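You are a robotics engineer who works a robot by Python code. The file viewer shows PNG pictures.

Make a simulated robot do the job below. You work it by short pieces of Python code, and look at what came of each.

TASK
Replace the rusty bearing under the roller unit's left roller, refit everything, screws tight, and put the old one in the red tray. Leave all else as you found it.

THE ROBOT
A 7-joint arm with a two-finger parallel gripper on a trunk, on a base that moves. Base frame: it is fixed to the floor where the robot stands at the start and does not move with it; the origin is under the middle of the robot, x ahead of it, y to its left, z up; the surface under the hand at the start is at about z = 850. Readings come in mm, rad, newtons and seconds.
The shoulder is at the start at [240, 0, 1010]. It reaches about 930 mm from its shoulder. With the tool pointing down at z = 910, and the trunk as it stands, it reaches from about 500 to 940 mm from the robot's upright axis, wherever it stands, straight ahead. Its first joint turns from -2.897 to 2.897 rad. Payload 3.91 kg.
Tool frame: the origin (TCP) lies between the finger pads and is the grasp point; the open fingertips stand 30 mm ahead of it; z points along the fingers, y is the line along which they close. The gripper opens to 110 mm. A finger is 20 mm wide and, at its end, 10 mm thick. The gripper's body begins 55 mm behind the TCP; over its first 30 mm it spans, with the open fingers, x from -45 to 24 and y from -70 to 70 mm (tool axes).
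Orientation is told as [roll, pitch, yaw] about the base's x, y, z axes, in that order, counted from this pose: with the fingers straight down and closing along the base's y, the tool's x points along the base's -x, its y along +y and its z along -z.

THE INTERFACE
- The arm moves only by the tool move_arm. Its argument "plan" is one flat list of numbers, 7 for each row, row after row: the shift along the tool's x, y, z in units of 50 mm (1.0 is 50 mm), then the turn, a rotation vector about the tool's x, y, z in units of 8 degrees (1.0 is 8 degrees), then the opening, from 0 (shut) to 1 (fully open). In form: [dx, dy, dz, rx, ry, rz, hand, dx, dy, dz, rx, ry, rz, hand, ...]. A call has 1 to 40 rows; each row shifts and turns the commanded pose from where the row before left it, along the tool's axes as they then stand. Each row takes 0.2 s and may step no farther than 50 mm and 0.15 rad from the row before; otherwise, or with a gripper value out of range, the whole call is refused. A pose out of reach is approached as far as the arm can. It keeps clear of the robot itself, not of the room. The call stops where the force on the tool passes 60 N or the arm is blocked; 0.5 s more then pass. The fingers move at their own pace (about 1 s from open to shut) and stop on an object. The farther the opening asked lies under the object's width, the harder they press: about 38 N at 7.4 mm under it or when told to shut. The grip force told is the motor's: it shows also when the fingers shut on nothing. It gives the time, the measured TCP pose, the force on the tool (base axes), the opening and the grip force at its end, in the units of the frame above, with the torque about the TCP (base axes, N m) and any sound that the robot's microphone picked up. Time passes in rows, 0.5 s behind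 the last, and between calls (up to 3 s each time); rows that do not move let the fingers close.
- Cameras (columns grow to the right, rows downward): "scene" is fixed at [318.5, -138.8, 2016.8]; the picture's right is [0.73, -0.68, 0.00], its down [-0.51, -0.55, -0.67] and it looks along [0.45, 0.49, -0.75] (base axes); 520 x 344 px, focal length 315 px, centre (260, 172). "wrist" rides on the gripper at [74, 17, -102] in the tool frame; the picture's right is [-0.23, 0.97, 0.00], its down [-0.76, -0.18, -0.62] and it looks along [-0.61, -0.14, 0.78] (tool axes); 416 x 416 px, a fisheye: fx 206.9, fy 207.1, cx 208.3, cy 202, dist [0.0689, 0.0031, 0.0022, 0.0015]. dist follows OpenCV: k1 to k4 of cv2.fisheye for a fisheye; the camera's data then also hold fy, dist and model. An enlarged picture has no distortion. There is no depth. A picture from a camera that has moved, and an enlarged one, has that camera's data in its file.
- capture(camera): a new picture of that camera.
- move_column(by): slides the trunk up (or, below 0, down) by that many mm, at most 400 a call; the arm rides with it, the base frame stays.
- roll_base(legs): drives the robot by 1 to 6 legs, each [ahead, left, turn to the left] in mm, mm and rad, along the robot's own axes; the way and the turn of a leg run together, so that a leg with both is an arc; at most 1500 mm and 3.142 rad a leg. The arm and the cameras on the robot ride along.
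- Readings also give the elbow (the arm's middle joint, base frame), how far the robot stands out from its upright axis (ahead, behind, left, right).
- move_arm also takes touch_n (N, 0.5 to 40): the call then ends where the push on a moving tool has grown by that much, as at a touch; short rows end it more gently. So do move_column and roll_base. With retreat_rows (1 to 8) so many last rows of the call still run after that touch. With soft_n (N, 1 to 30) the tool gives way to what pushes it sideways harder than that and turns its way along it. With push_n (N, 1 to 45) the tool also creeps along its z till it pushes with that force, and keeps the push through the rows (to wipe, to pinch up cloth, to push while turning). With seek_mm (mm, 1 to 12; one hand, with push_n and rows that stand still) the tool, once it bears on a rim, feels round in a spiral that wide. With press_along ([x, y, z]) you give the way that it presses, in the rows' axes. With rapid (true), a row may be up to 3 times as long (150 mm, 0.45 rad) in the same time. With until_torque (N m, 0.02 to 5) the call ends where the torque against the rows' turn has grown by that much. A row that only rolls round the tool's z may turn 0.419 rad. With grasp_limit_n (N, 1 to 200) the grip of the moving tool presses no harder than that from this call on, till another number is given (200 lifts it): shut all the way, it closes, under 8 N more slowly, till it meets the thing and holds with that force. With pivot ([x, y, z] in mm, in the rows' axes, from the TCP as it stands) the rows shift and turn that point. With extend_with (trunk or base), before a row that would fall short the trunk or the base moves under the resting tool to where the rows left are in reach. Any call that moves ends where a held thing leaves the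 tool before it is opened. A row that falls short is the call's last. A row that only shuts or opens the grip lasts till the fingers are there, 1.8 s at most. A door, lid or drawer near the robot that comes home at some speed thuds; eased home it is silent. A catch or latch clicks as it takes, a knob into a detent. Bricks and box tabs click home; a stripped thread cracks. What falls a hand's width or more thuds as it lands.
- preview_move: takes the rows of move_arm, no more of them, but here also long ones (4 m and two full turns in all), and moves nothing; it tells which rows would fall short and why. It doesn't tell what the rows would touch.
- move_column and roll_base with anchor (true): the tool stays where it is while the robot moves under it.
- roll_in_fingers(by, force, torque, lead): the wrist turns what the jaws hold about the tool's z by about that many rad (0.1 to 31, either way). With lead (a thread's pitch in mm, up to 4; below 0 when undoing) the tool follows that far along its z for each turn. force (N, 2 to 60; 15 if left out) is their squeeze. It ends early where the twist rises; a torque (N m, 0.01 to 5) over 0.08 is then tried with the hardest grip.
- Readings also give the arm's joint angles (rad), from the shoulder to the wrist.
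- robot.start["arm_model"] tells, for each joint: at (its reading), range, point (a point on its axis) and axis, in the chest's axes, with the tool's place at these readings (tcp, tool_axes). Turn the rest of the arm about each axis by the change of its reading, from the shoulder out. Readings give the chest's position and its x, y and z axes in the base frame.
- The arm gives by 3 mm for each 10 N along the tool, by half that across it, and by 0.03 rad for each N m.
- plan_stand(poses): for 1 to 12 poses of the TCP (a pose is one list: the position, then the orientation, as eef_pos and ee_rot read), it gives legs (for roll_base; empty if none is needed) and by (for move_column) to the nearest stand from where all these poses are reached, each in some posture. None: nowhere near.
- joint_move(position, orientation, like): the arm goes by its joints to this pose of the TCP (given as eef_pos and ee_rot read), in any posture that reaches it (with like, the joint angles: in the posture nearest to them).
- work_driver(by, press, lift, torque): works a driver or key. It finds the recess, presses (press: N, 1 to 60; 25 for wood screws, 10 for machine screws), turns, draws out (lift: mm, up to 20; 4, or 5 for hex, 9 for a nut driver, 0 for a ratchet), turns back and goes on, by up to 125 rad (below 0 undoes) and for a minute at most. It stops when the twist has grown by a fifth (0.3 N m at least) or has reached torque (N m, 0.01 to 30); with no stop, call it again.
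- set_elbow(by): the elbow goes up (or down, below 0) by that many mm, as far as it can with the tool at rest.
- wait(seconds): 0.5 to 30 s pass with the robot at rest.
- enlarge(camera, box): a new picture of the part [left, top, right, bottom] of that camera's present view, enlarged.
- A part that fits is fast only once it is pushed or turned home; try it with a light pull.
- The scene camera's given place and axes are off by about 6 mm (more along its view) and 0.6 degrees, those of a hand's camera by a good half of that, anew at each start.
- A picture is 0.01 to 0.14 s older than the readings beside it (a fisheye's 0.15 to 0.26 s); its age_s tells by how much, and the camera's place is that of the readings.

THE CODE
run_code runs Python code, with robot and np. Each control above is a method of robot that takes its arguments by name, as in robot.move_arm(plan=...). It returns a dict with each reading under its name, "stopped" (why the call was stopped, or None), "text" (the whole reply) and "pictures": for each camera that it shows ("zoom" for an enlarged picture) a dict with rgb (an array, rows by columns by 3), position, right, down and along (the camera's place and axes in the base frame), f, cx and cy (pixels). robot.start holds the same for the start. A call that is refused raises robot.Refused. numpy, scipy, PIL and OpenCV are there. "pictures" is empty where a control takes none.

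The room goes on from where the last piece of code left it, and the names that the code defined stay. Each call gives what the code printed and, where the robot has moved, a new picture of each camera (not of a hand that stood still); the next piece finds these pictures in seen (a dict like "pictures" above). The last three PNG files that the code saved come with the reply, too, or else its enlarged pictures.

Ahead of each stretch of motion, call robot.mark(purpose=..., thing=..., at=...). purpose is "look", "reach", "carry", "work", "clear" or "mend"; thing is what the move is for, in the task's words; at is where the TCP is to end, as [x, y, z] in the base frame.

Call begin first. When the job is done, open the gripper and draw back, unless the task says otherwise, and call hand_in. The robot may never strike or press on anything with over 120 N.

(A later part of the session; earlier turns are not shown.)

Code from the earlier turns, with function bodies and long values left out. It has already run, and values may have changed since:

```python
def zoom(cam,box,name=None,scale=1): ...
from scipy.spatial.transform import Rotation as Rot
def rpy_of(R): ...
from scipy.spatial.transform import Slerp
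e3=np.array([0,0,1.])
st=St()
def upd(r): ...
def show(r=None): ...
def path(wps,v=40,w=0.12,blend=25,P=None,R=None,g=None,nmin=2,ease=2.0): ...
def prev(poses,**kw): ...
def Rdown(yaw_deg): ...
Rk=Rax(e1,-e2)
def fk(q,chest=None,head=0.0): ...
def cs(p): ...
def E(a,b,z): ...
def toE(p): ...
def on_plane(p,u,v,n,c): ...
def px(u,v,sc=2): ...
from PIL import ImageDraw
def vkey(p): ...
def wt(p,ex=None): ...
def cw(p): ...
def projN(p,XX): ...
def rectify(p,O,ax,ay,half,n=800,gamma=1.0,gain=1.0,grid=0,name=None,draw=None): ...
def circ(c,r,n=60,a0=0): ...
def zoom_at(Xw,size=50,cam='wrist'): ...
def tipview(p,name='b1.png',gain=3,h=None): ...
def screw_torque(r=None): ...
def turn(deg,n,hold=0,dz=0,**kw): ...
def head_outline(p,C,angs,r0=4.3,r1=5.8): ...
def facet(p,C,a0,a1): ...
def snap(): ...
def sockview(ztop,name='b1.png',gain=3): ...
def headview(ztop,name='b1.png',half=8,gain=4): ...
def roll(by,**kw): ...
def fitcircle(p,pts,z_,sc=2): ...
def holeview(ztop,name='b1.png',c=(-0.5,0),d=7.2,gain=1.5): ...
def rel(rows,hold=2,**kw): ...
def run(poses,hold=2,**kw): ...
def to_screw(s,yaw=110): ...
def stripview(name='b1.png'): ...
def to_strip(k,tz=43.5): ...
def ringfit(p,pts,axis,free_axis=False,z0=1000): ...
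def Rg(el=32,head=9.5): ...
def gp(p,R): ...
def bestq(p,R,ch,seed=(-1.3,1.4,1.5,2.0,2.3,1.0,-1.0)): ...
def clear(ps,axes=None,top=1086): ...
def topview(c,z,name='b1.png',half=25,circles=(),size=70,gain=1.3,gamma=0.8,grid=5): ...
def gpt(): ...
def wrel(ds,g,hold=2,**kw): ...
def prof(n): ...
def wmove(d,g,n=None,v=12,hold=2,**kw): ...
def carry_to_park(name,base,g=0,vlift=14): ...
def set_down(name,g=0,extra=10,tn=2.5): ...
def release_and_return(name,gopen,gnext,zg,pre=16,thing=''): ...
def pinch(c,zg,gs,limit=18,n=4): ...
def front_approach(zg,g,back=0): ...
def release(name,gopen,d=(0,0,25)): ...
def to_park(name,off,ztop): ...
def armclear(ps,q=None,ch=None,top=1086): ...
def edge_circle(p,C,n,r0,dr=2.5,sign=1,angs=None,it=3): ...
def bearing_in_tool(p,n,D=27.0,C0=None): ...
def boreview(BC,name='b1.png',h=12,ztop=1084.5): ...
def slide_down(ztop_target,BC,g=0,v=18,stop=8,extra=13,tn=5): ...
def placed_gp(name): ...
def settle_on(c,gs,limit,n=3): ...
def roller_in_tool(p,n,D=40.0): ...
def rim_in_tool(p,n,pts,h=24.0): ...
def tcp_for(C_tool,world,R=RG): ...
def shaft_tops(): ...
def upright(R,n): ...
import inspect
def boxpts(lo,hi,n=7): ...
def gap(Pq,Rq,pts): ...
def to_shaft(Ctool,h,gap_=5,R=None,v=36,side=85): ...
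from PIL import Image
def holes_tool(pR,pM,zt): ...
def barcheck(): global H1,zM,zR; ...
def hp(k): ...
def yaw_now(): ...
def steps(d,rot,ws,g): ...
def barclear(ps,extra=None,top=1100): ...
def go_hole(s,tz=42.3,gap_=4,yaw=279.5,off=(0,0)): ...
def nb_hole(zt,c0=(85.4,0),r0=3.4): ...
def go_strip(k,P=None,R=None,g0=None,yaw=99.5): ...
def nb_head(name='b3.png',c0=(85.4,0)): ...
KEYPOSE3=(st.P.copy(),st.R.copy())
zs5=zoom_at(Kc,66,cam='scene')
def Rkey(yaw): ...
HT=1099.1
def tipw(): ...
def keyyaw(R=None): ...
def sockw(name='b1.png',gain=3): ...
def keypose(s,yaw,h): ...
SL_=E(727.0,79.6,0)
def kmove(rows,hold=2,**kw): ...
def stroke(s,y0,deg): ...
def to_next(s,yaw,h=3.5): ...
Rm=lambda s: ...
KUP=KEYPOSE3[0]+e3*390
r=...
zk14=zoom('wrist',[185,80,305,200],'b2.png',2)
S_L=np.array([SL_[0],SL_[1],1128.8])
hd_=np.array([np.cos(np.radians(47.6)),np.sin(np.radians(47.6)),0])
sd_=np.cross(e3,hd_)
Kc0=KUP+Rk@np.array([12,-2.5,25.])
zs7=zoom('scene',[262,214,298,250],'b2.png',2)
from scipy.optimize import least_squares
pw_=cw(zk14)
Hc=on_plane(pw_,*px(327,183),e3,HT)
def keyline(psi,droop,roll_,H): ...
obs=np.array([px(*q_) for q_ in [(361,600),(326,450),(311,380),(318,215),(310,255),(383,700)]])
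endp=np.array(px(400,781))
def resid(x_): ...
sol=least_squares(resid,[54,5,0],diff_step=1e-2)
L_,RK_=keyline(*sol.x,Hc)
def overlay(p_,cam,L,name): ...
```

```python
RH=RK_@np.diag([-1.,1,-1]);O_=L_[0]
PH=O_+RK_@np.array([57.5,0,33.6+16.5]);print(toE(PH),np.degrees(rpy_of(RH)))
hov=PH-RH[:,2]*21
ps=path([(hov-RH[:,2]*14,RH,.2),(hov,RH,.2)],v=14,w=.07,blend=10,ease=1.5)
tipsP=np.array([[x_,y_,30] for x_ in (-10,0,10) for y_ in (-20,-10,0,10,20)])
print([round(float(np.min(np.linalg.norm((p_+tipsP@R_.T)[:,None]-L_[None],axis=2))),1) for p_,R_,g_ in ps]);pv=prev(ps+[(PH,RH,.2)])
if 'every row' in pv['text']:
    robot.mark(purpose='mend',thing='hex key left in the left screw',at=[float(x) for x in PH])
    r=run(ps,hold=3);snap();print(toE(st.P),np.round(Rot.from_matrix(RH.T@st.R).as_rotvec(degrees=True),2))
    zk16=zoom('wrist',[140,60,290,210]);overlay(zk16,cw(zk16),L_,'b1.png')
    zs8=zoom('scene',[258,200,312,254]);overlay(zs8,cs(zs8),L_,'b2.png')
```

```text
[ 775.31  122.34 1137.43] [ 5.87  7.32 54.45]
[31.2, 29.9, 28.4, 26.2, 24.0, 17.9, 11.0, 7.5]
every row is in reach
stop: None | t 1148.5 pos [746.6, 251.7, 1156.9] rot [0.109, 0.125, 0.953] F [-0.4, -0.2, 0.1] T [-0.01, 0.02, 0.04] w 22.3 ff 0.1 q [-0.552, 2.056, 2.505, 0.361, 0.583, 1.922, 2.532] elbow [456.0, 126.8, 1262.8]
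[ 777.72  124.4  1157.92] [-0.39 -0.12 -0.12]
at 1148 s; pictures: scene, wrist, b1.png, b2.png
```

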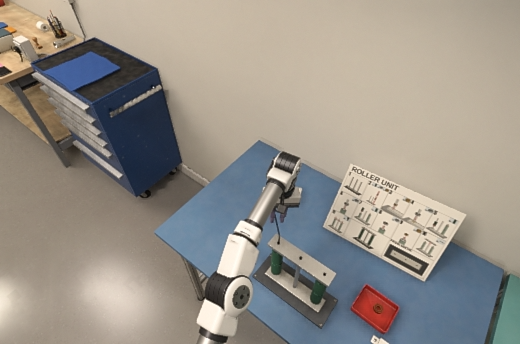

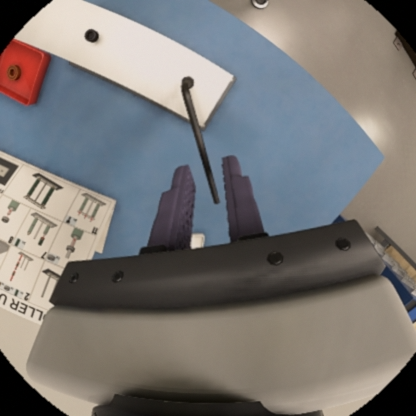

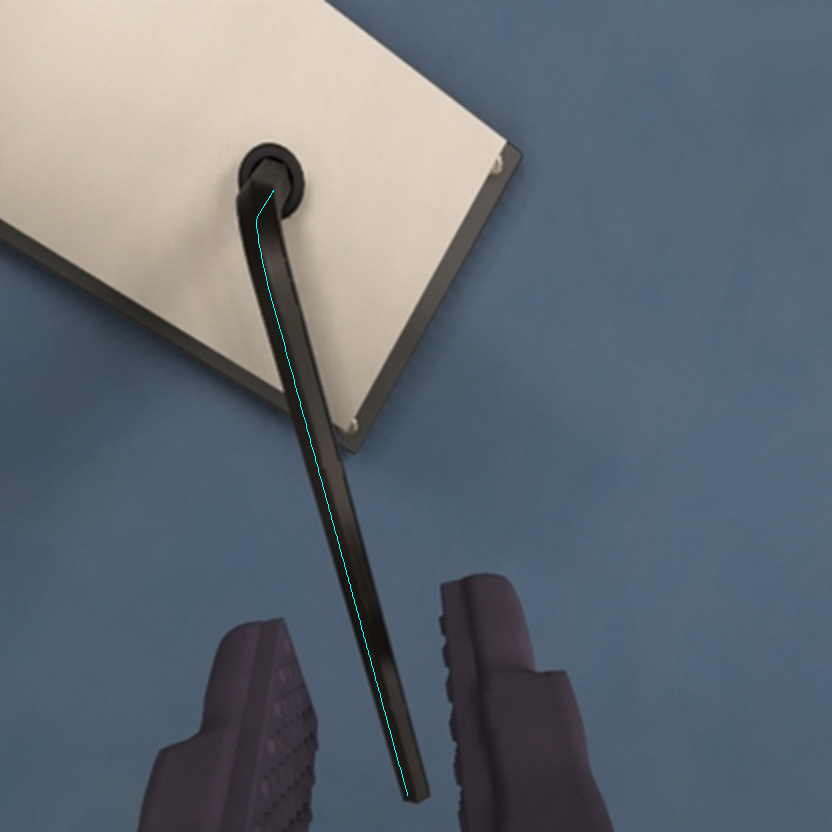

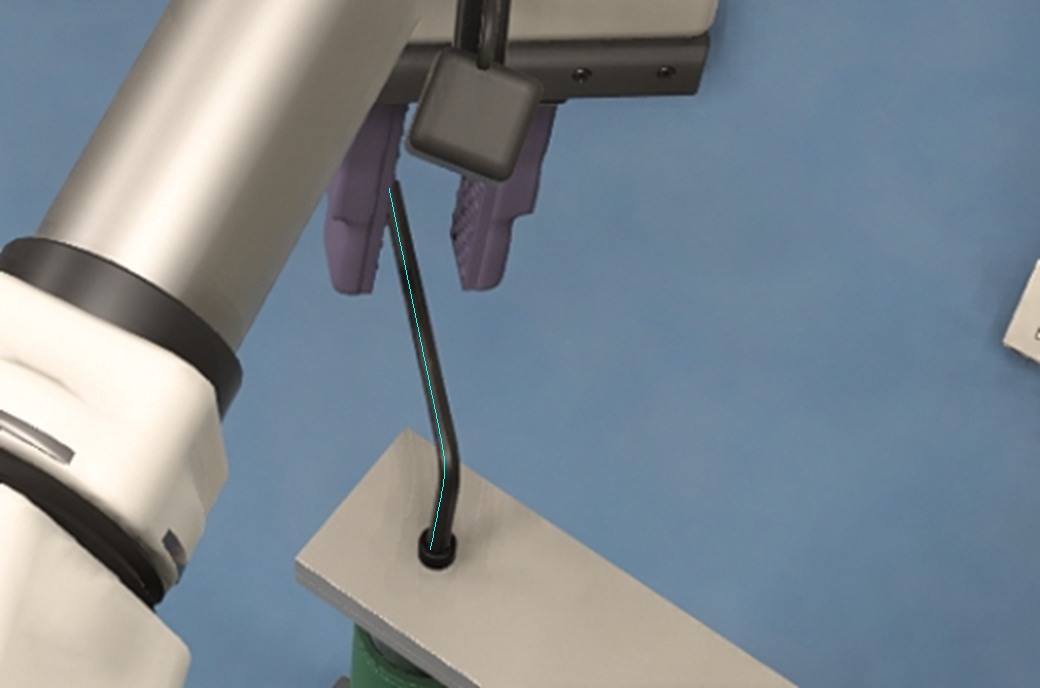

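```python
pw2=cw(zk16);Hc2=on_plane(pw2,*px(272,181),e3,HT);print('head',toE(Hc2))
zk17=zoom('wrist',[170,68,215,113],'b2.png',2)
obs2=np.array([px(*q_) for q_ in [(277,270),(301,370),(333,490),(363,610),(391,710)]]);endp2=np.array(px(417,796))
from scipy.interpolate import interp1d
def res1(x_,H,cam,ob,en):
    L,_=keyline(*x_[:3],H+e3*x_[3]);u_,v_=projN(cam,L);U=np.c_[u_,v_]
    Ui=interp1d(np.arange(len(U)),U,axis=0)(np.linspace(0,len(U)-1,6000));o=[]
    for q_ in ob:
        i=min(np.linalg.norm(Ui-q_,axis=1).argmin(),len(Ui)-3);t_=Ui[i+2]-Ui[i];t_/=np.linalg.norm(t_);o.append(t_[0]*(q_[1]-Ui[i,1])-t_[1]*(q_[0]-Ui[i,0]))
    return np.r_[o,U[-1]-en]
sol2=least_squares(lambda x_:np.r_[res1(x_,Hc,pw_,obs,endp),res1(x_,Hc2,pw2,obs2,endp2),x_[3]*0.3],[54.5,7.3,5.9,0.3],diff_step=1e-2);print(sol2.x,np.round(sol2.fun,2))
L2_,RK2=keyline(*sol2.x[:3],Hc2+e3*sol2.x[3]);overlay(zk16,pw2,L2_,'b1.png')
Lt=(L2_-st.P)@st.R;print('tip in tool',Lt[0],'bend',Lt[45],'end',Lt[-1])
```

```text
head [ 726.01   80.57 1099.1 ]
code227:9: RuntimeWarning: invalid value encountered in divide
  i=min(np.linalg.norm(Ui-q_,axis=1).argmin(),len(Ui)-3);t_=Ui[i+2]-Ui[i];t_/=np.linalg.norm(t_);o.append(t_[0]*(q_[1]-Ui[i,1])-t_[1]*(q_[0]-Ui[i,0]))
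Traceback (most recent call last):
  File "code227", line 11, in <module>
    sol2=least_squares(lambda x_:np.r_[res1(x_,Hc,pw_,obs,endp),res1(x_,Hc2,pw2,obs2,endp2),x_[3]*0.3],[54.5,7.3,5.9,0.3],diff_step=1e-2);print(sol2.x,np.round(sol2.fun,2))
ValueError: array must not contain infs or NaNs
at 1148 s; pictures: b2.png
```

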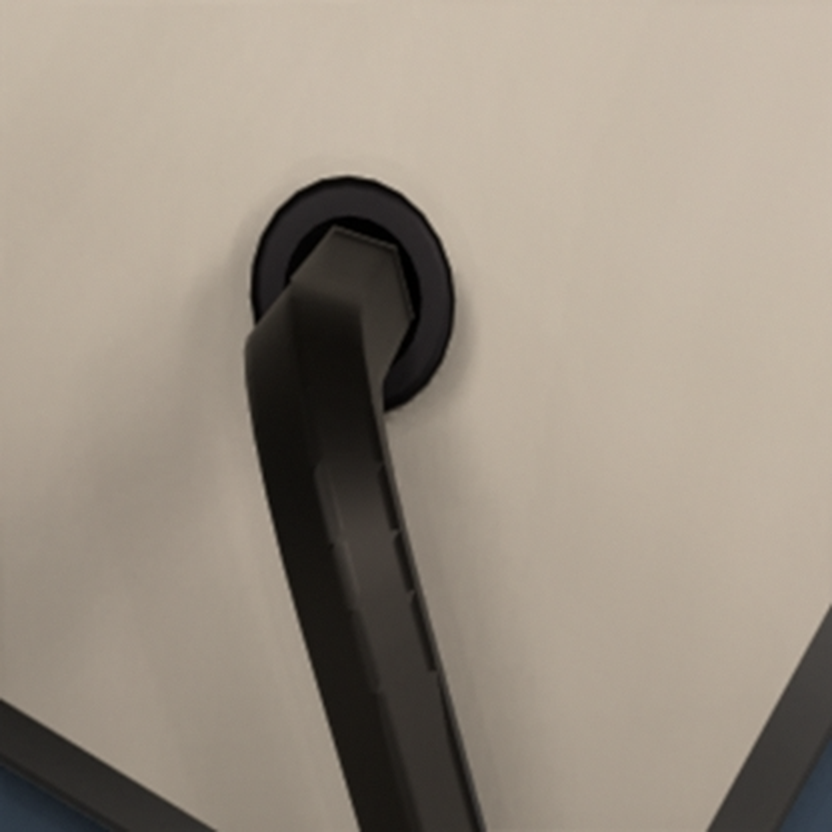

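```python
def res1(x_,H,cam,ob,en):
    L,_=keyline(*x_[:3],H+e3*x_[3]);L=np.delete(L,[30,45],0);u_,v_=projN(cam,L);U=np.c_[u_,v_]
    Ui=interp1d(np.arange(len(U)),U,axis=0)(np.linspace(0,len(U)-1,6000));o=[]
    for q_ in ob:
        i=min(np.linalg.norm(Ui-q_,axis=1).argmin(),len(Ui)-3);t_=Ui[i+2]-Ui[i];t_/=np.linalg.norm(t_);o.append(t_[0]*(q_[1]-Ui[i,1])-t_[1]*(q_[0]-Ui[i,0]))
    return np.r_[o,U[-1]-en]
Hc2=on_plane(cw(zk17),*px(353,293),e3,HT);print(toE(Hc2))
sol2=least_squares(lambda x_:np.r_[res1(x_,Hc,pw_,obs,endp),res1(x_,Hc2,pw2,obs2,endp2),x_[3]*0.3],[54.5,7.3,5.9,0.3],diff_step=1e-2);print(sol2.x,np.round(sol2.fun,2))
L2_,RK2=keyline(*sol2.x[:3],Hc2+e3*sol2.x[3]);overlay(zk16,pw2,L2_,'b1.png')
Lt=(L2_-st.P)@st.R;print('tip in tool',Lt[0],'bend',Lt[45],'end',Lt[-1],'at x=0',Lt[np.abs(Lt[:,0]).argmin()])
Q2=np.array([on_plane(wt(zk16),*q_,np.array([0,0,1.]),37.5) for q_ in list(obs2)+[endp2]]);print(np.round(Q2,1))
```

```text
[ 726.04   80.51 1099.1 ]
[54.44  8.93  4.55  3.32] [ 0.74  1.49  1.2   1.79  2.3   0.89  1.92  2.15 -2.63 -1.3  -1.14 -0.   -0.5  -2.38 -1.66  1.  ]
tip in tool [59.91 -1.66 67.52] bend [51.39 -0.7  34.17] end [-33.27  -1.16  36.72] at x=0 [-0.09 -0.98 35.72]
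[[ 52.7  -0.5  37.5]
 [ 40.5  -0.8  37.5]
 [ 23.6  -0.9  37.5]
 [  3.8  -1.2  37.5]
 [-15.5  -1.1  37.5]
 [-34.8  -0.6  37.5]]
at 1148 s; pictures: b1.png
```

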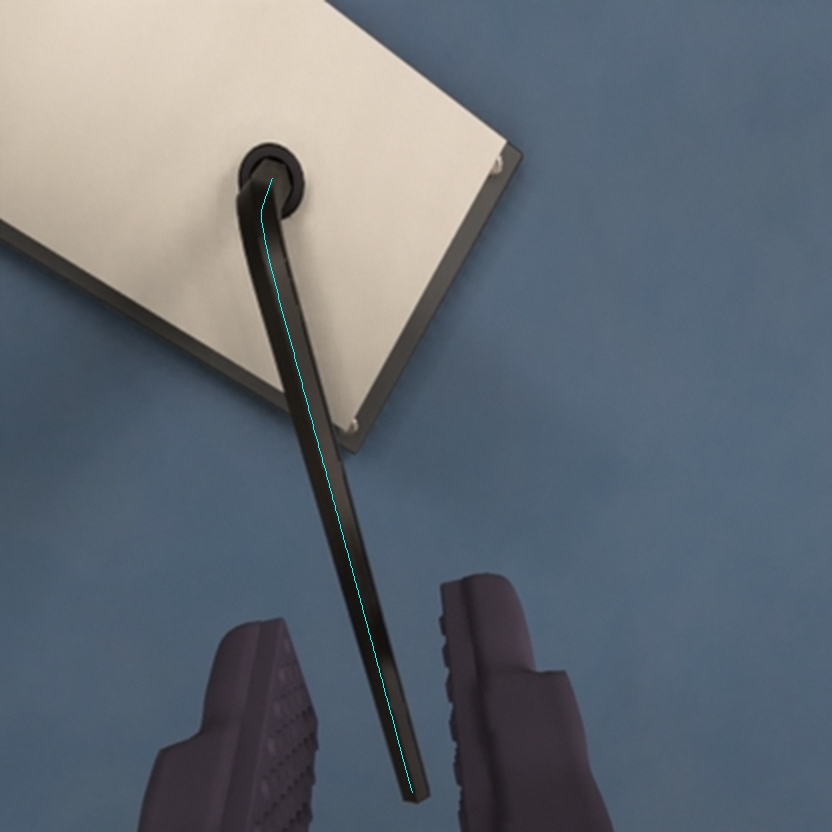

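```python
r=rel([(0.5,-0.5,4,0,0,0,.2),(0.5,-0.5,7,0,0,0,.16),(0,0,6,0,0,0,.13),(0,0,3,0,0,0,.12)],hold=3);snap();print(toE(st.P))
zk18=zoom('wrist',[140,60,290,210],'b2.png',2)
rectify(wt(zk18),[15,0,16.5],[0,1,0],[1,0,0],55,gain=1.8,gamma=0.8,grid=5,name='b1.png',draw=[np.array([(0,-55),(0,55)])])
```

```text
stop: None | t 1149.9 pos [743.4, 248.0, 1137.8] rot [0.11, 0.125, 0.952] F [-0.2, -0.2, 0.8] T [0.0, -0.05, 0.03] w 14.2 ff 0.1 q [-0.644, 2.098, 2.374, 0.576, 0.651, 1.82, 2.45] elbow [434.4, 148.1, 1276.7]
[ 774.66  121.42 1138.5 ]
at 1150 s; pictures: scene, wrist, b2.png, b1.png
```

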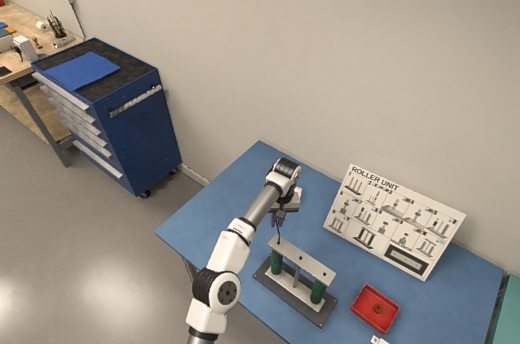

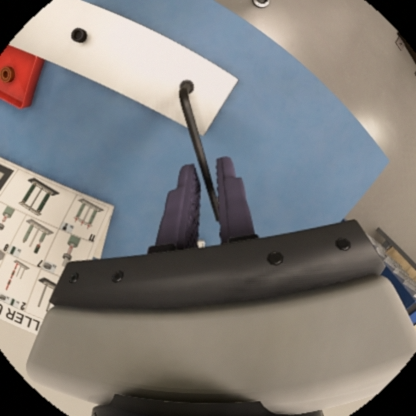

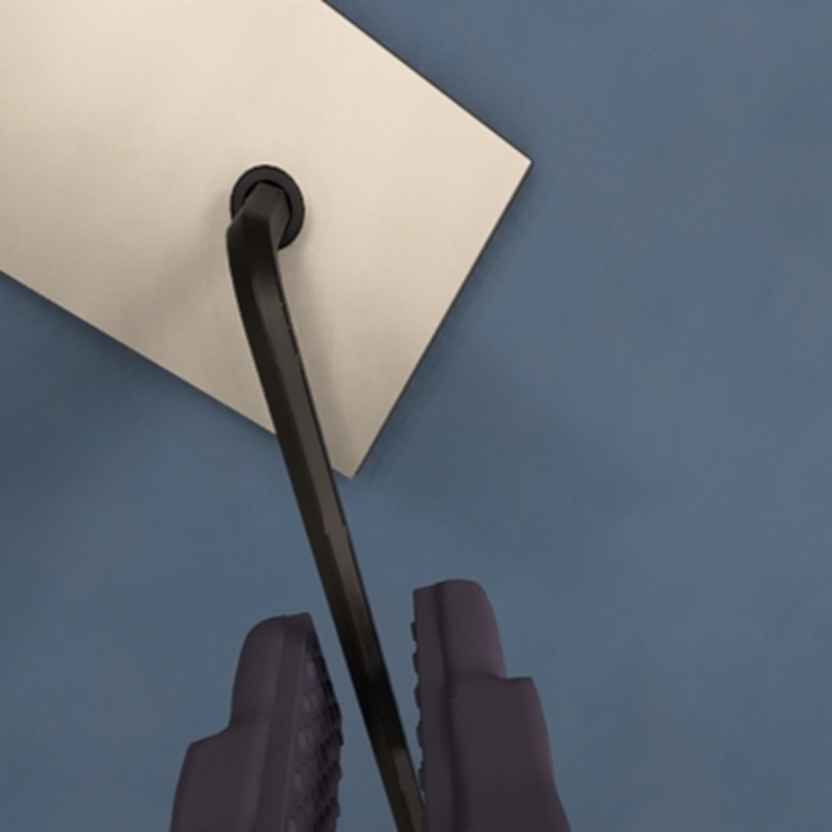

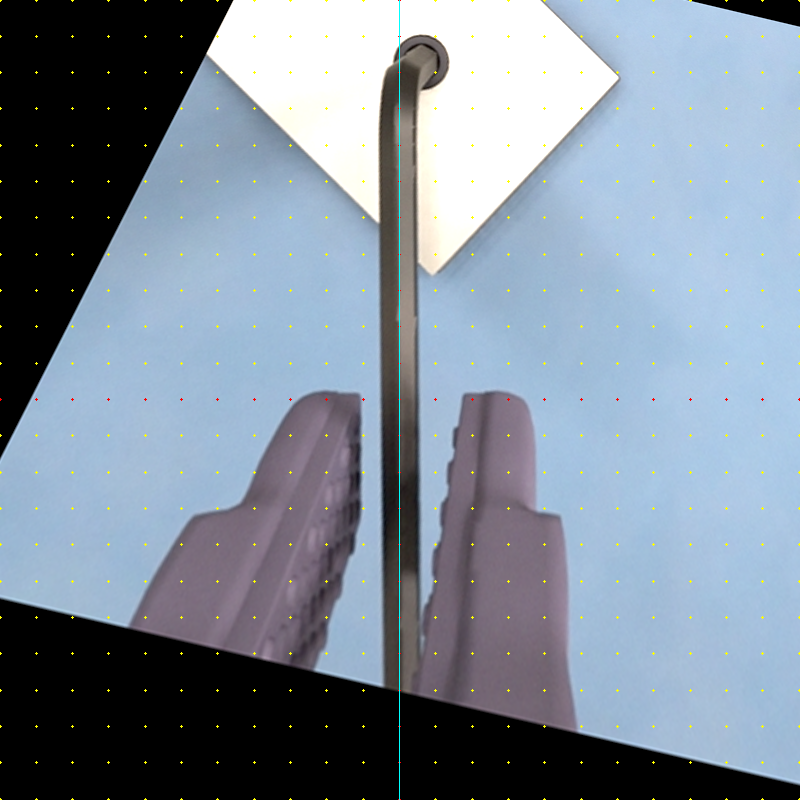

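```python
r=rel([(0,0,0,0,0,0,0)]*2,hold=3);snap();print(np.round(st.R.T@np.array(r['mean force']),2),np.round(st.R.T@np.array(r['wrist_torque']),2))
TIP=np.array([58.0,-0.6,49.0])
Rp=Rdown(keyyaw()-0.3);rv_=Rot.from_matrix(st.R.T@Rp).as_rotvec(degrees=True)*0.85;print(keyyaw(),rv_)
if np.linalg.norm(r['mean force'])<6 and 3<r['width']<5:
    r=rel([(0,0,0)+tuple(rv_*w_)+(0,) for w_ in (.15,.25,.25,.2,.15)]+[(0,0,-1.2,0,0,0,0)]*6,hold=2,pivot=[float(u) for u in TIP],touch_n=2.5);snap()
    print(toE(tipw()),np.round(st.R.T@np.array(r.get('mean force',r['force'])),2),np.round(st.R.T@np.array(r['wrist_torque']),2))
zk19=zoom('wrist',[160,60,220,120],'b2.png',2)
```

```text
stop: None | t 1151.5 pos [743.3, 248.2, 1137.8] rot [0.111, 0.127, 0.949] F [-0.8, 1.0, 1.1] T [0.03, 0.02, -0.03] w 3.8 ff 37.9 q [-0.644, 2.098, 2.374, 0.576, 0.651, 1.822, 2.452] elbow [434.4, 148.1, 1276.7]
[0.02 0.48 0.18] [-0.04 -0.02  0.02]
54.375679120632185 [ 5.34 -6.15 -0.08]
stop: stopped in row 3: the force on the tool changed by as much as was asked; the commanded pose now lies on the row's line, as far along as the tool got | t 1152.5 pos [744.7, 246.1, 1138.7] rot [0.103, 0.116, 0.946] F [1.4, 0.4, -0.2] T [0.03, -0.04, 0.06] w 3.7 ff 38.2 q [-0.677, 2.091, 2.271, 0.606, 0.731, 1.817, 2.423] elbow [433.9, 153.8, 1283.2]
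[ 727.2    78.44 1097.42] [-1.16 -0.9  -0.03] [ 0.02 -0.04 -0.06]
at 1153 s; pictures: scene, wrist, b2.png
```

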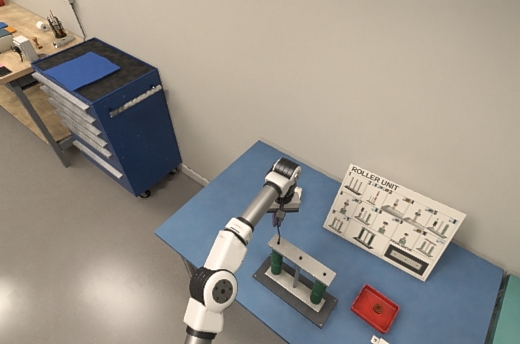

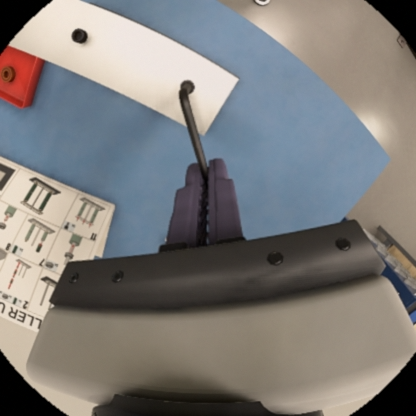

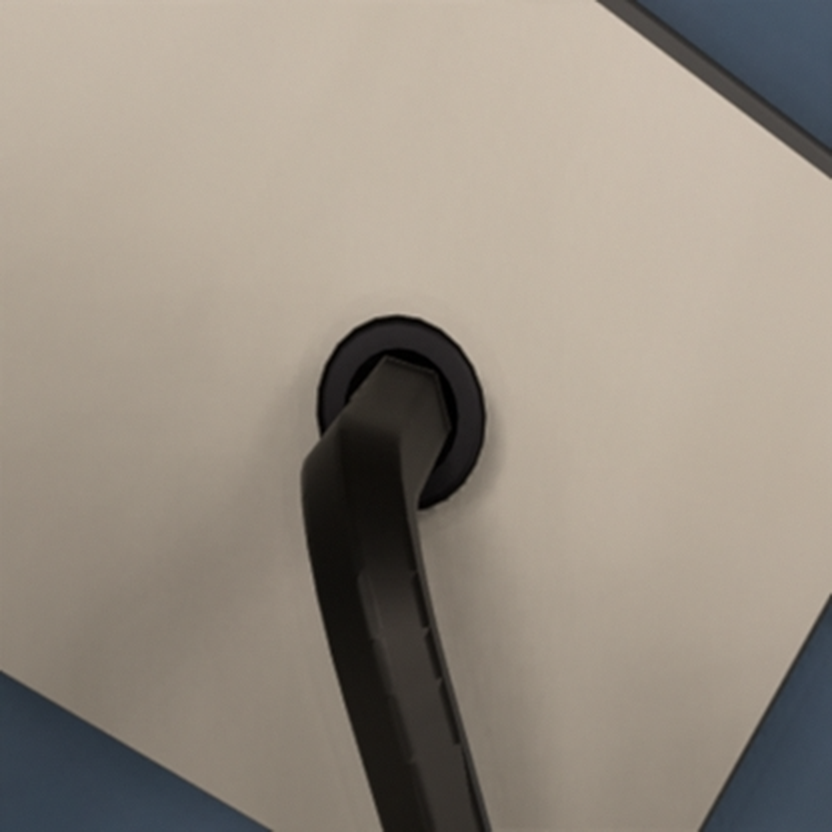

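```python
dx_=toE(st.R@np.array([-0.15,-0.1,0]))
r=wrel([(dx_[0],dx_[1],0.8),(0,0,1.0),(0,0,1.2),(0,0,1.5),(0,0,2),(0,0,2.5)],0,hold=2,touch_n=3.5);snap()
print(toE(tipw()),np.round(st.R.T@np.array(r.get('mean force',r['force'])),2),np.round(st.R.T@np.array(r['wrist_torque']),2))
zk19=zoom('wrist',[160,60,220,120],'b2.png',2);zs8=zoom('scene',[258,200,312,254],'b1.png',2)
```

```text
stop: None | t 1154.3 pos [743.3, 246.5, 1146.5] rot [0.105, 0.116, 0.947] F [0.3, 0.0, 0.7] T [0.02, -0.03, -0.02] w 3.7 ff 38.4 q [-0.689, 2.063, 2.14, 0.576, 0.846, 1.866, 2.407] elbow [429.9, 157.1, 1275.2]
[ 726.44   79.46 1105.33] [ 0.52 -0.    0.32] [ 0.01 -0.04  0.02]
at 1154 s; pictures: scene, wrist, b2.png, b1.png
```

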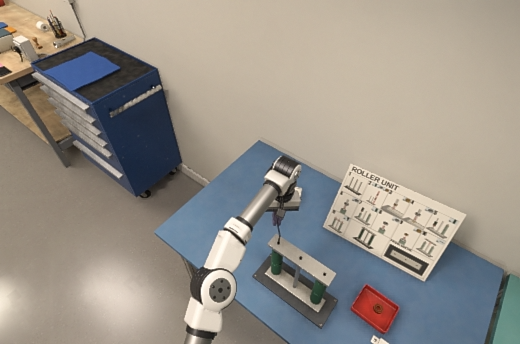

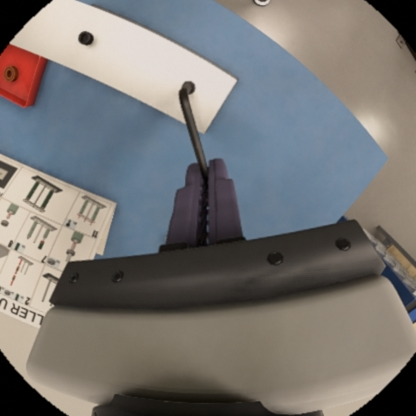

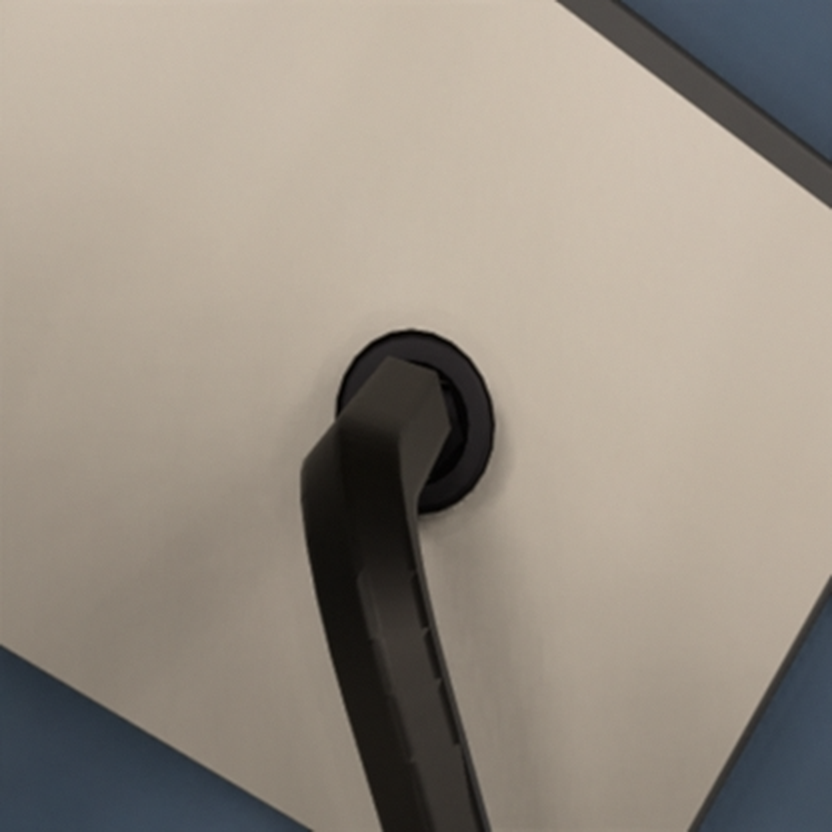

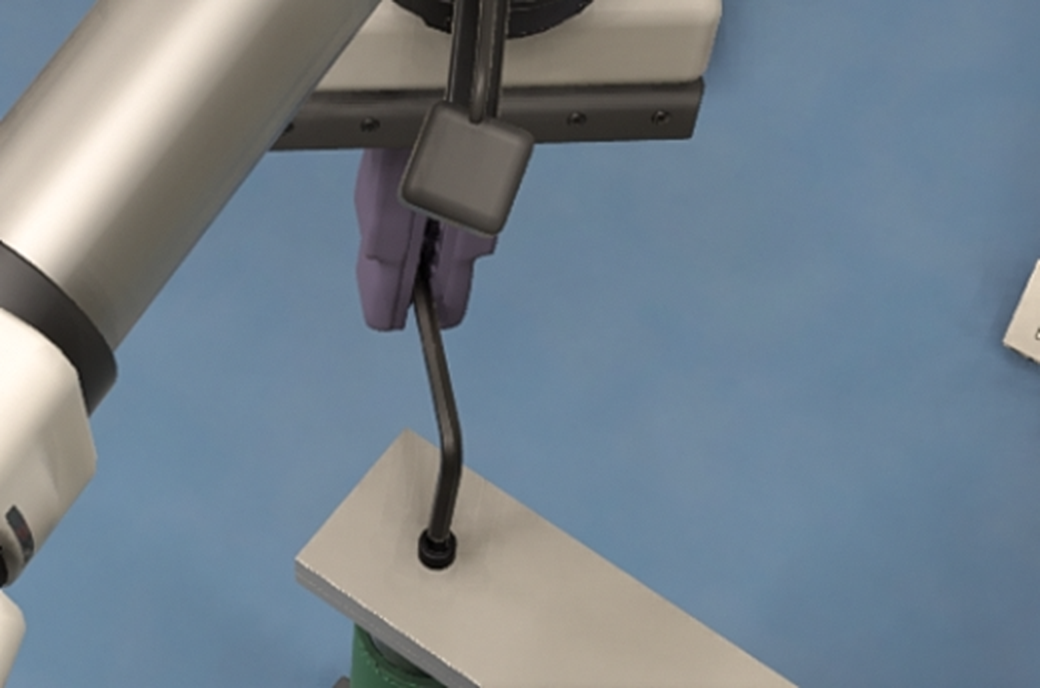

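```python
P_,R_=st.P.copy(),st.R.copy()
sl_=Slerp([0,1],Rot.from_matrix([R_,Rk]));Rm=lambda s:sl_([s]).as_matrix()[0]
ps=path([(P_+E(-8,-12,36),Rm(.06),0),(E(700,-40,1225),Rm(.45),0),(KUP,Rk,0)],g=0,v=34,w=.12,blend=35,ease=2.5)
bc_=barclear(ps,[TIP,[-36,0,17]],top=1099.3);print(len(ps),bc_,armclear(ps,top=1100));pv=prev(ps)
if 'every row' in pv['text'] and min(bc_[2:])>=12:
    robot.mark(purpose='carry',thing='hex key to its block',at=[float(x) for x in KEYPOSE3[0]])
    r=run(ps,hold=2);snap();print(toE(st.P),np.round(Rot.from_matrix(Rk.T@st.R).as_rotvec(degrees=True),2),r['chest position'])
    pp_,Rt_,pts_,axs_=fk(np.array(r['joint angles']),r['chest position'],0.0);print([np.round(toE(q_)).tolist() for q_ in pts_])
    p_=zoom('scene',[255,222,345,312],'b2.png',2)
    Kc=st.P+st.R@np.array([25,0,25.]);zs6=zoom_at(Kc,66,cam='scene');Kc=st.P+st.R@np.array([12,-2.5,25.])
    rectify(cs(zs6),Kc,st.R[:,0],st.R[:,2],56,gain=1.3,gamma=0.8,grid=5,name='b1.png')
```

```text
19 [12, 25, 36, 45, 51, 58, 65, 73, 79, 84, 89, 95, 102, 113, 129, 148, 165, 175, 179] ([151, 163, 173, 182, 187, 193, 196, 201, 207, 213, 216, 221, 229, 241, 254, 270, 283, 292, 295], array([-0.81,  2.13,  1.33,  2.32,  2.55,  1.68, -0.22]), np.float64(23.3), np.float64(0.0), array([ 395.02,  166.45, 1321.84]))
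every row is in reach
stop: None | t 1158.6 pos [642.8, -152.9, 1264.0] rot [-1.576, 0.001, 1.734] F [0.5, 0.7, -0.3] T [-0.02, -0.01, 0.05] w 3.7 ff 37.6 q [-0.775, 1.983, 1.279, 2.332, 2.637, 1.761, -0.087] elbow [420.8, 174.8, 1278.1]
[ 608.88 -257.31 1263.72] [ 0.27  0.22 -0.09] [62.7, -27.2, 1123.2]
[[156.0, -54.0, 1223.0], [156.0, -54.0, 1123.0], [237.0, 3.0, 1166.0], [443.0, 105.0, 1277.0], [451.0, -15.0, 1284.0], [404.0, -254.0, 1263.0], [474.0, -255.0, 1263.0]]
at 1159 s; pictures: scene, wrist, b2.png, b1.png
```

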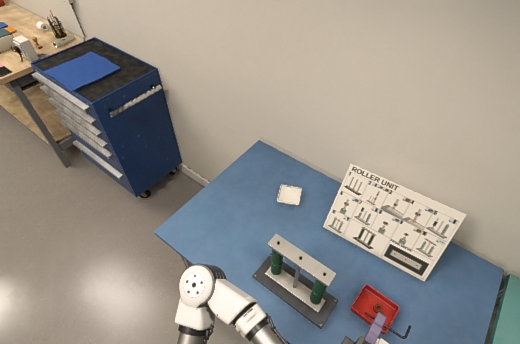

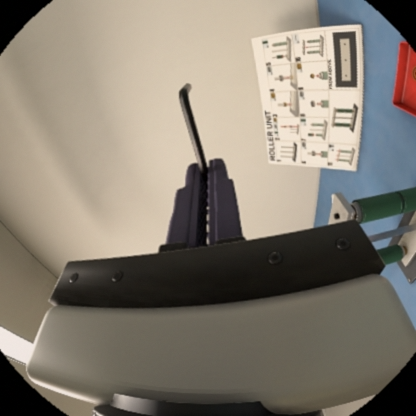

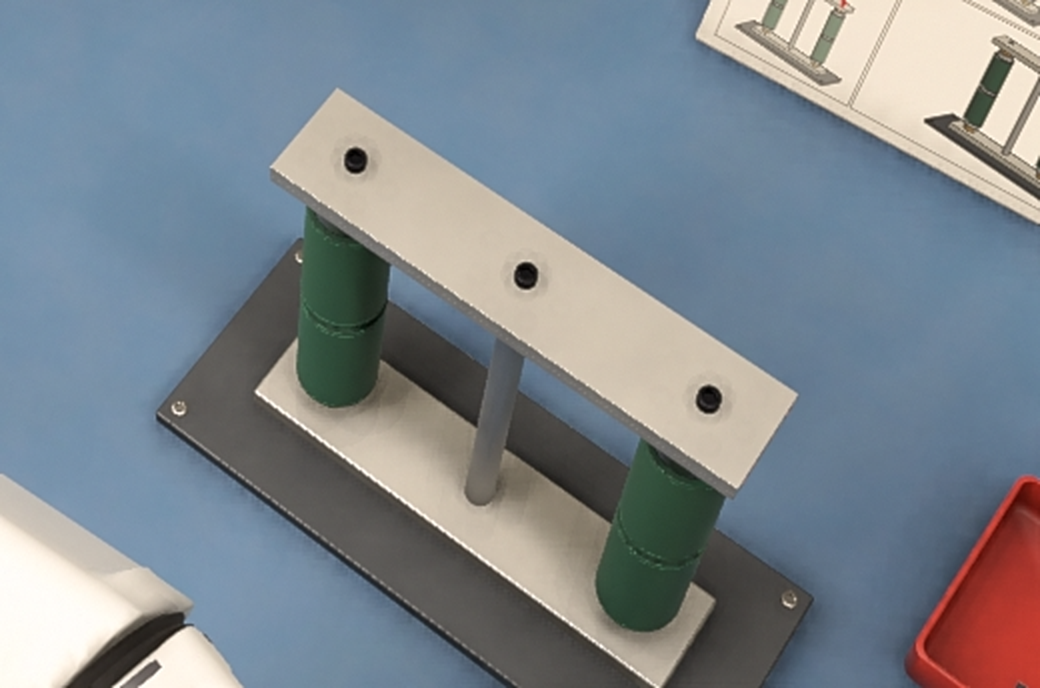

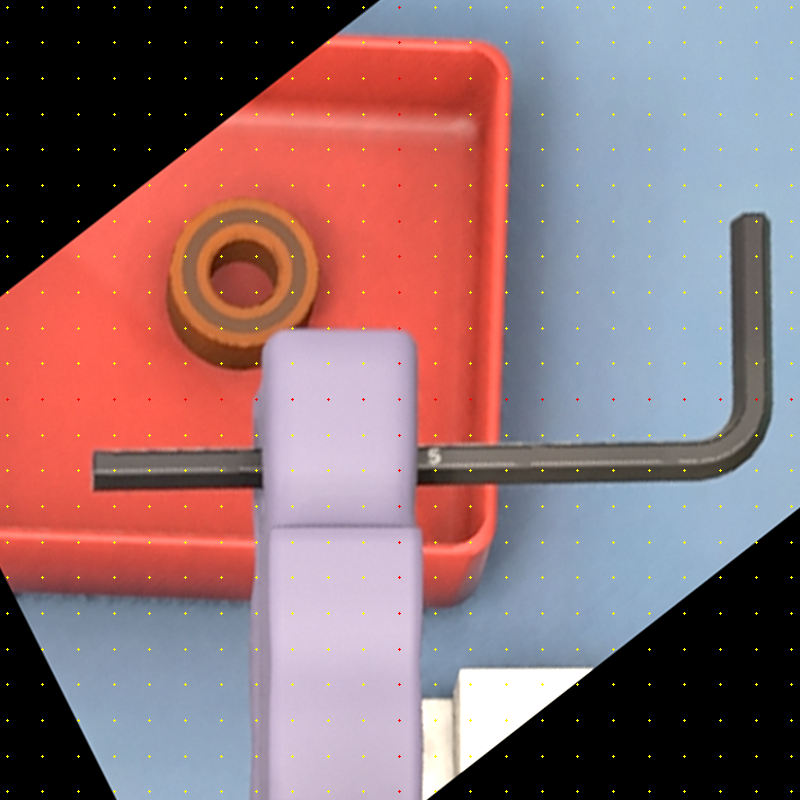

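```python
r=robot.move_column(by=-382);upd(r);show(r);snap();print(toE(st.P))
if not r['stopped']:
    d_=toE(E(610.4,-256.4,871.3)-st.P);print(d_)
    r=wrel([(d_[0]/2,d_[1]/2,d_[2]*0.22)]*2+[(0,0,d_[2]*0.14)]*4,0,hold=2,touch_n=2.5);snap();print(toE(st.P),r.get('mean force'),np.round(st.R.T@np.array(r['wrist_torque']),2))
zk20=zoom('wrist',[130,60,290,220],'b1.png',2)
```

```text
stop: None | t 1164.0 pos [643.3, -153.5, 881.5] rot [-1.576, 0.001, 1.734] F [0.3, 0.0, 0.2] T [0.01, 0.01, 0.04] w 3.7 ff 38.3 q [-0.775, 1.981, 1.276, 2.33, 2.637, 1.763, -0.084] elbow [421.9, 176.1, 893.7]
[ 609.14 -257.52  881.93]
[  1.26   1.12 -10.63]
stop: stopped in row 8: the force on the tool changed by as much as was asked; the commanded pose now lies on the row's line, as far along as the tool got | t 1166.0 pos [644.7, -151.9, 872.3] rot [-1.576, 0.001, 1.734] F [-0.7, -0.2, -0.4] T [0.0, 0.0, 0.0] w 3.7 ff 38.5 q [-0.775, 1.97, 1.302, 2.342, 2.658, 1.763, -0.099] elbow [421.7, 174.1, 890.5]
[ 610.66 -256.16  872.17] [0.1, -1.2, 3.18] [0. 0. 0.]
at 1166 s; pictures: scene, wrist, b1.png
```

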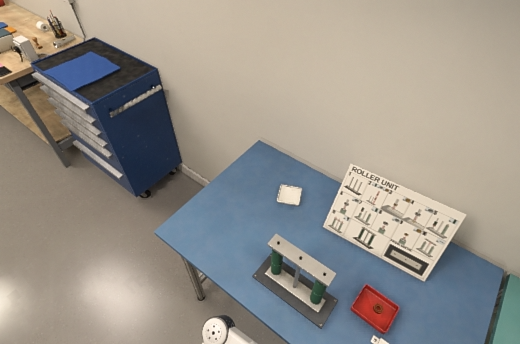

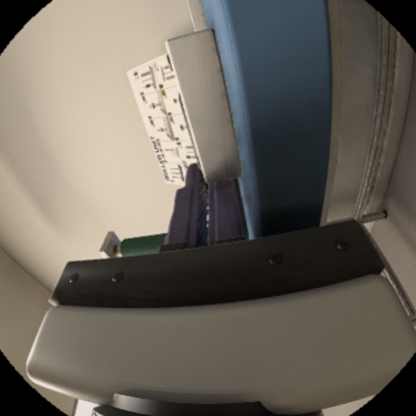

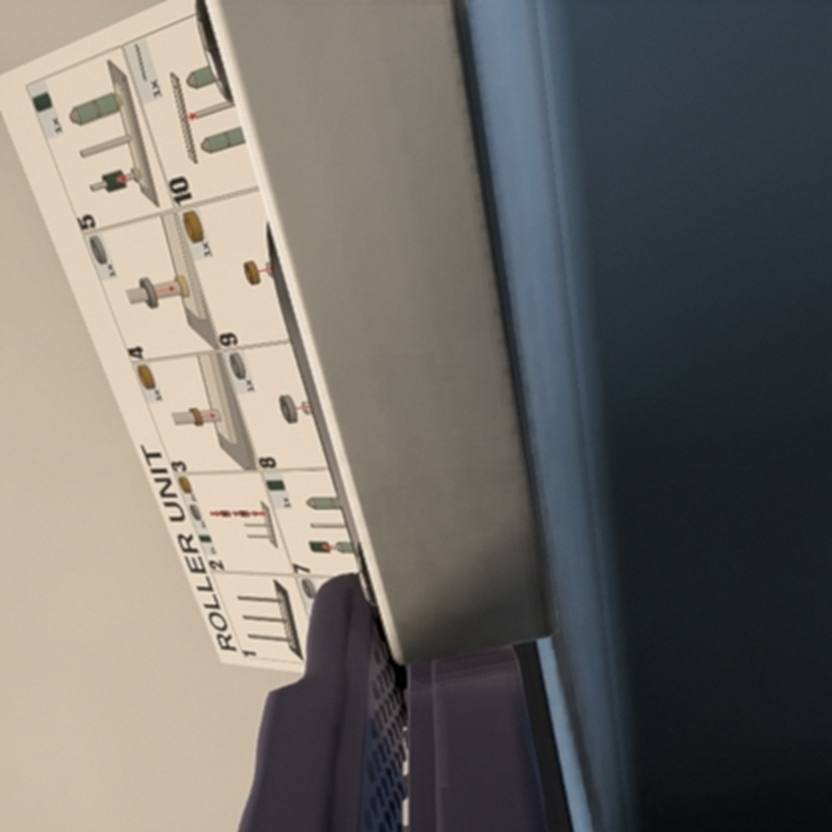

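```python
robot.mark(purpose='clear',thing='hex key',at=[float(x) for x in st.P+E(-34,0,0)])
r=wrel([(0,0,0.4),(0,0,0.4),(0,0,0)],[.07,.10,.10],hold=1)
r=wrel([(-3,0,0),(-5,0,0)]+[(-6.5,0,0)]*4,.10,hold=2,touch_n=3);snap();print(toE(st.P))
zk21=zoom('wrist',[120,20,320,220],'b1.png',2)
```

```text
stop: None | t 1167.2 pos [644.7, -152.0, 872.8] rot [-1.576, 0.001, 1.732] F [0.7, -0.1, 0.1] T [0.0, 0.01, -0.01] w 10.7 ff 0.1 q [-0.775, 1.972, 1.3, 2.34, 2.658, 1.763, -0.098] elbow [421.7, 174.1, 890.5]
stop: None | t 1169.2 pos [611.7, -157.2, 871.1] rot [-1.574, 0.001, 1.732] F [0.3, -0.1, 0.5] T [-0.02, 0.01, 0.04] w 10.7 ff 0.0 q [-0.761, 1.986, 1.258, 2.416, 2.609, 1.852, -0.12] elbow [423.7, 174.2, 895.6]
[ 577.14 -255.81  871.97]
at 1169 s; pictures: scene, wrist, b1.png
```

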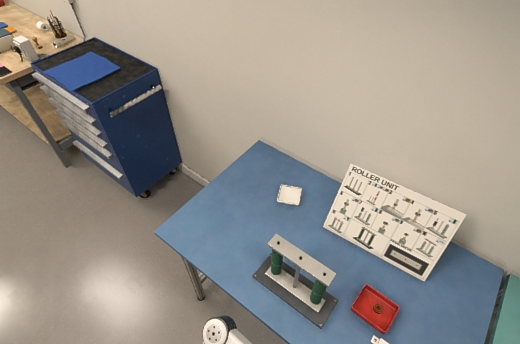

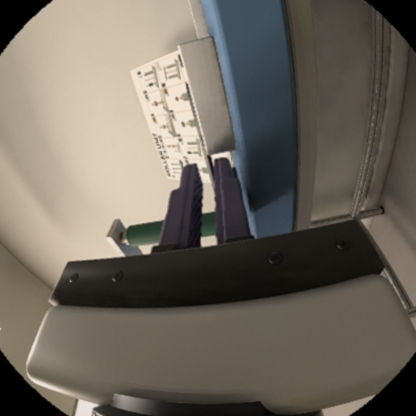

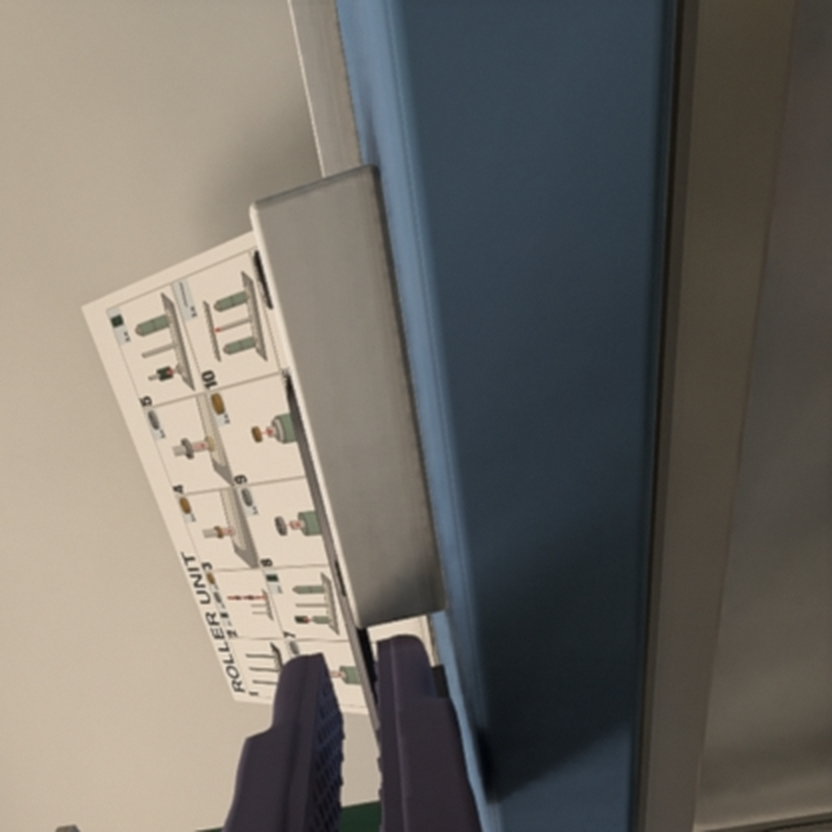

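```python
robot.mark(purpose='clear',thing='hand clear of the bench',at=[float(x) for x in st.P+E(-30,0,270)])
r=robot.move_column(by=270);upd(r);show(r)
ps=path([(st.P+E(-30,0,0),st.R,1.0)],g=.3,v=8,ease=1.5);pv=prev(ps)
if 'every row' in pv['text']: r=run(ps,hold=3)
snap();print(toE(st.P),r['chest position'])
f1=zoom('scene',[240,215,420,335],'b1.png',2)
f2=zoom('wrist',[260,130,416,290],'b2.png',2)
f3=zoom('wrist',[270,20,416,166],'b3.png',2)
```

```text
stop: None | t 1173.1 pos [611.8, -157.2, 1142.1] rot [-1.574, 0.001, 1.732] F [0.0, -0.1, 0.1] T [-0.05, -0.05, 0.02] w 10.7 ff 0.1 q [-0.759, 1.983, 1.26, 2.416, 2.615, 1.855, -0.119] elbow [423.5, 173.2, 1166.6]
every row is in reach
stop: None | t 1174.9 pos [581.6, -161.9, 1142.7] rot [-1.574, 0.003, 1.73] F [-0.5, 0.1, 1.2] T [0.01, 0.0, -0.02] w 109.9 ff 0.1 q [-0.738, 1.998, 1.218, 2.475, 2.564, 1.937, -0.141] elbow [426.9, 164.0, 1169.5]
[ 546.93 -255.46 1142.77] [62.2, -27.7, 1011.3]
at 1175 s; pictures: scene, wrist, b1.png, b2.png, b3.png
```

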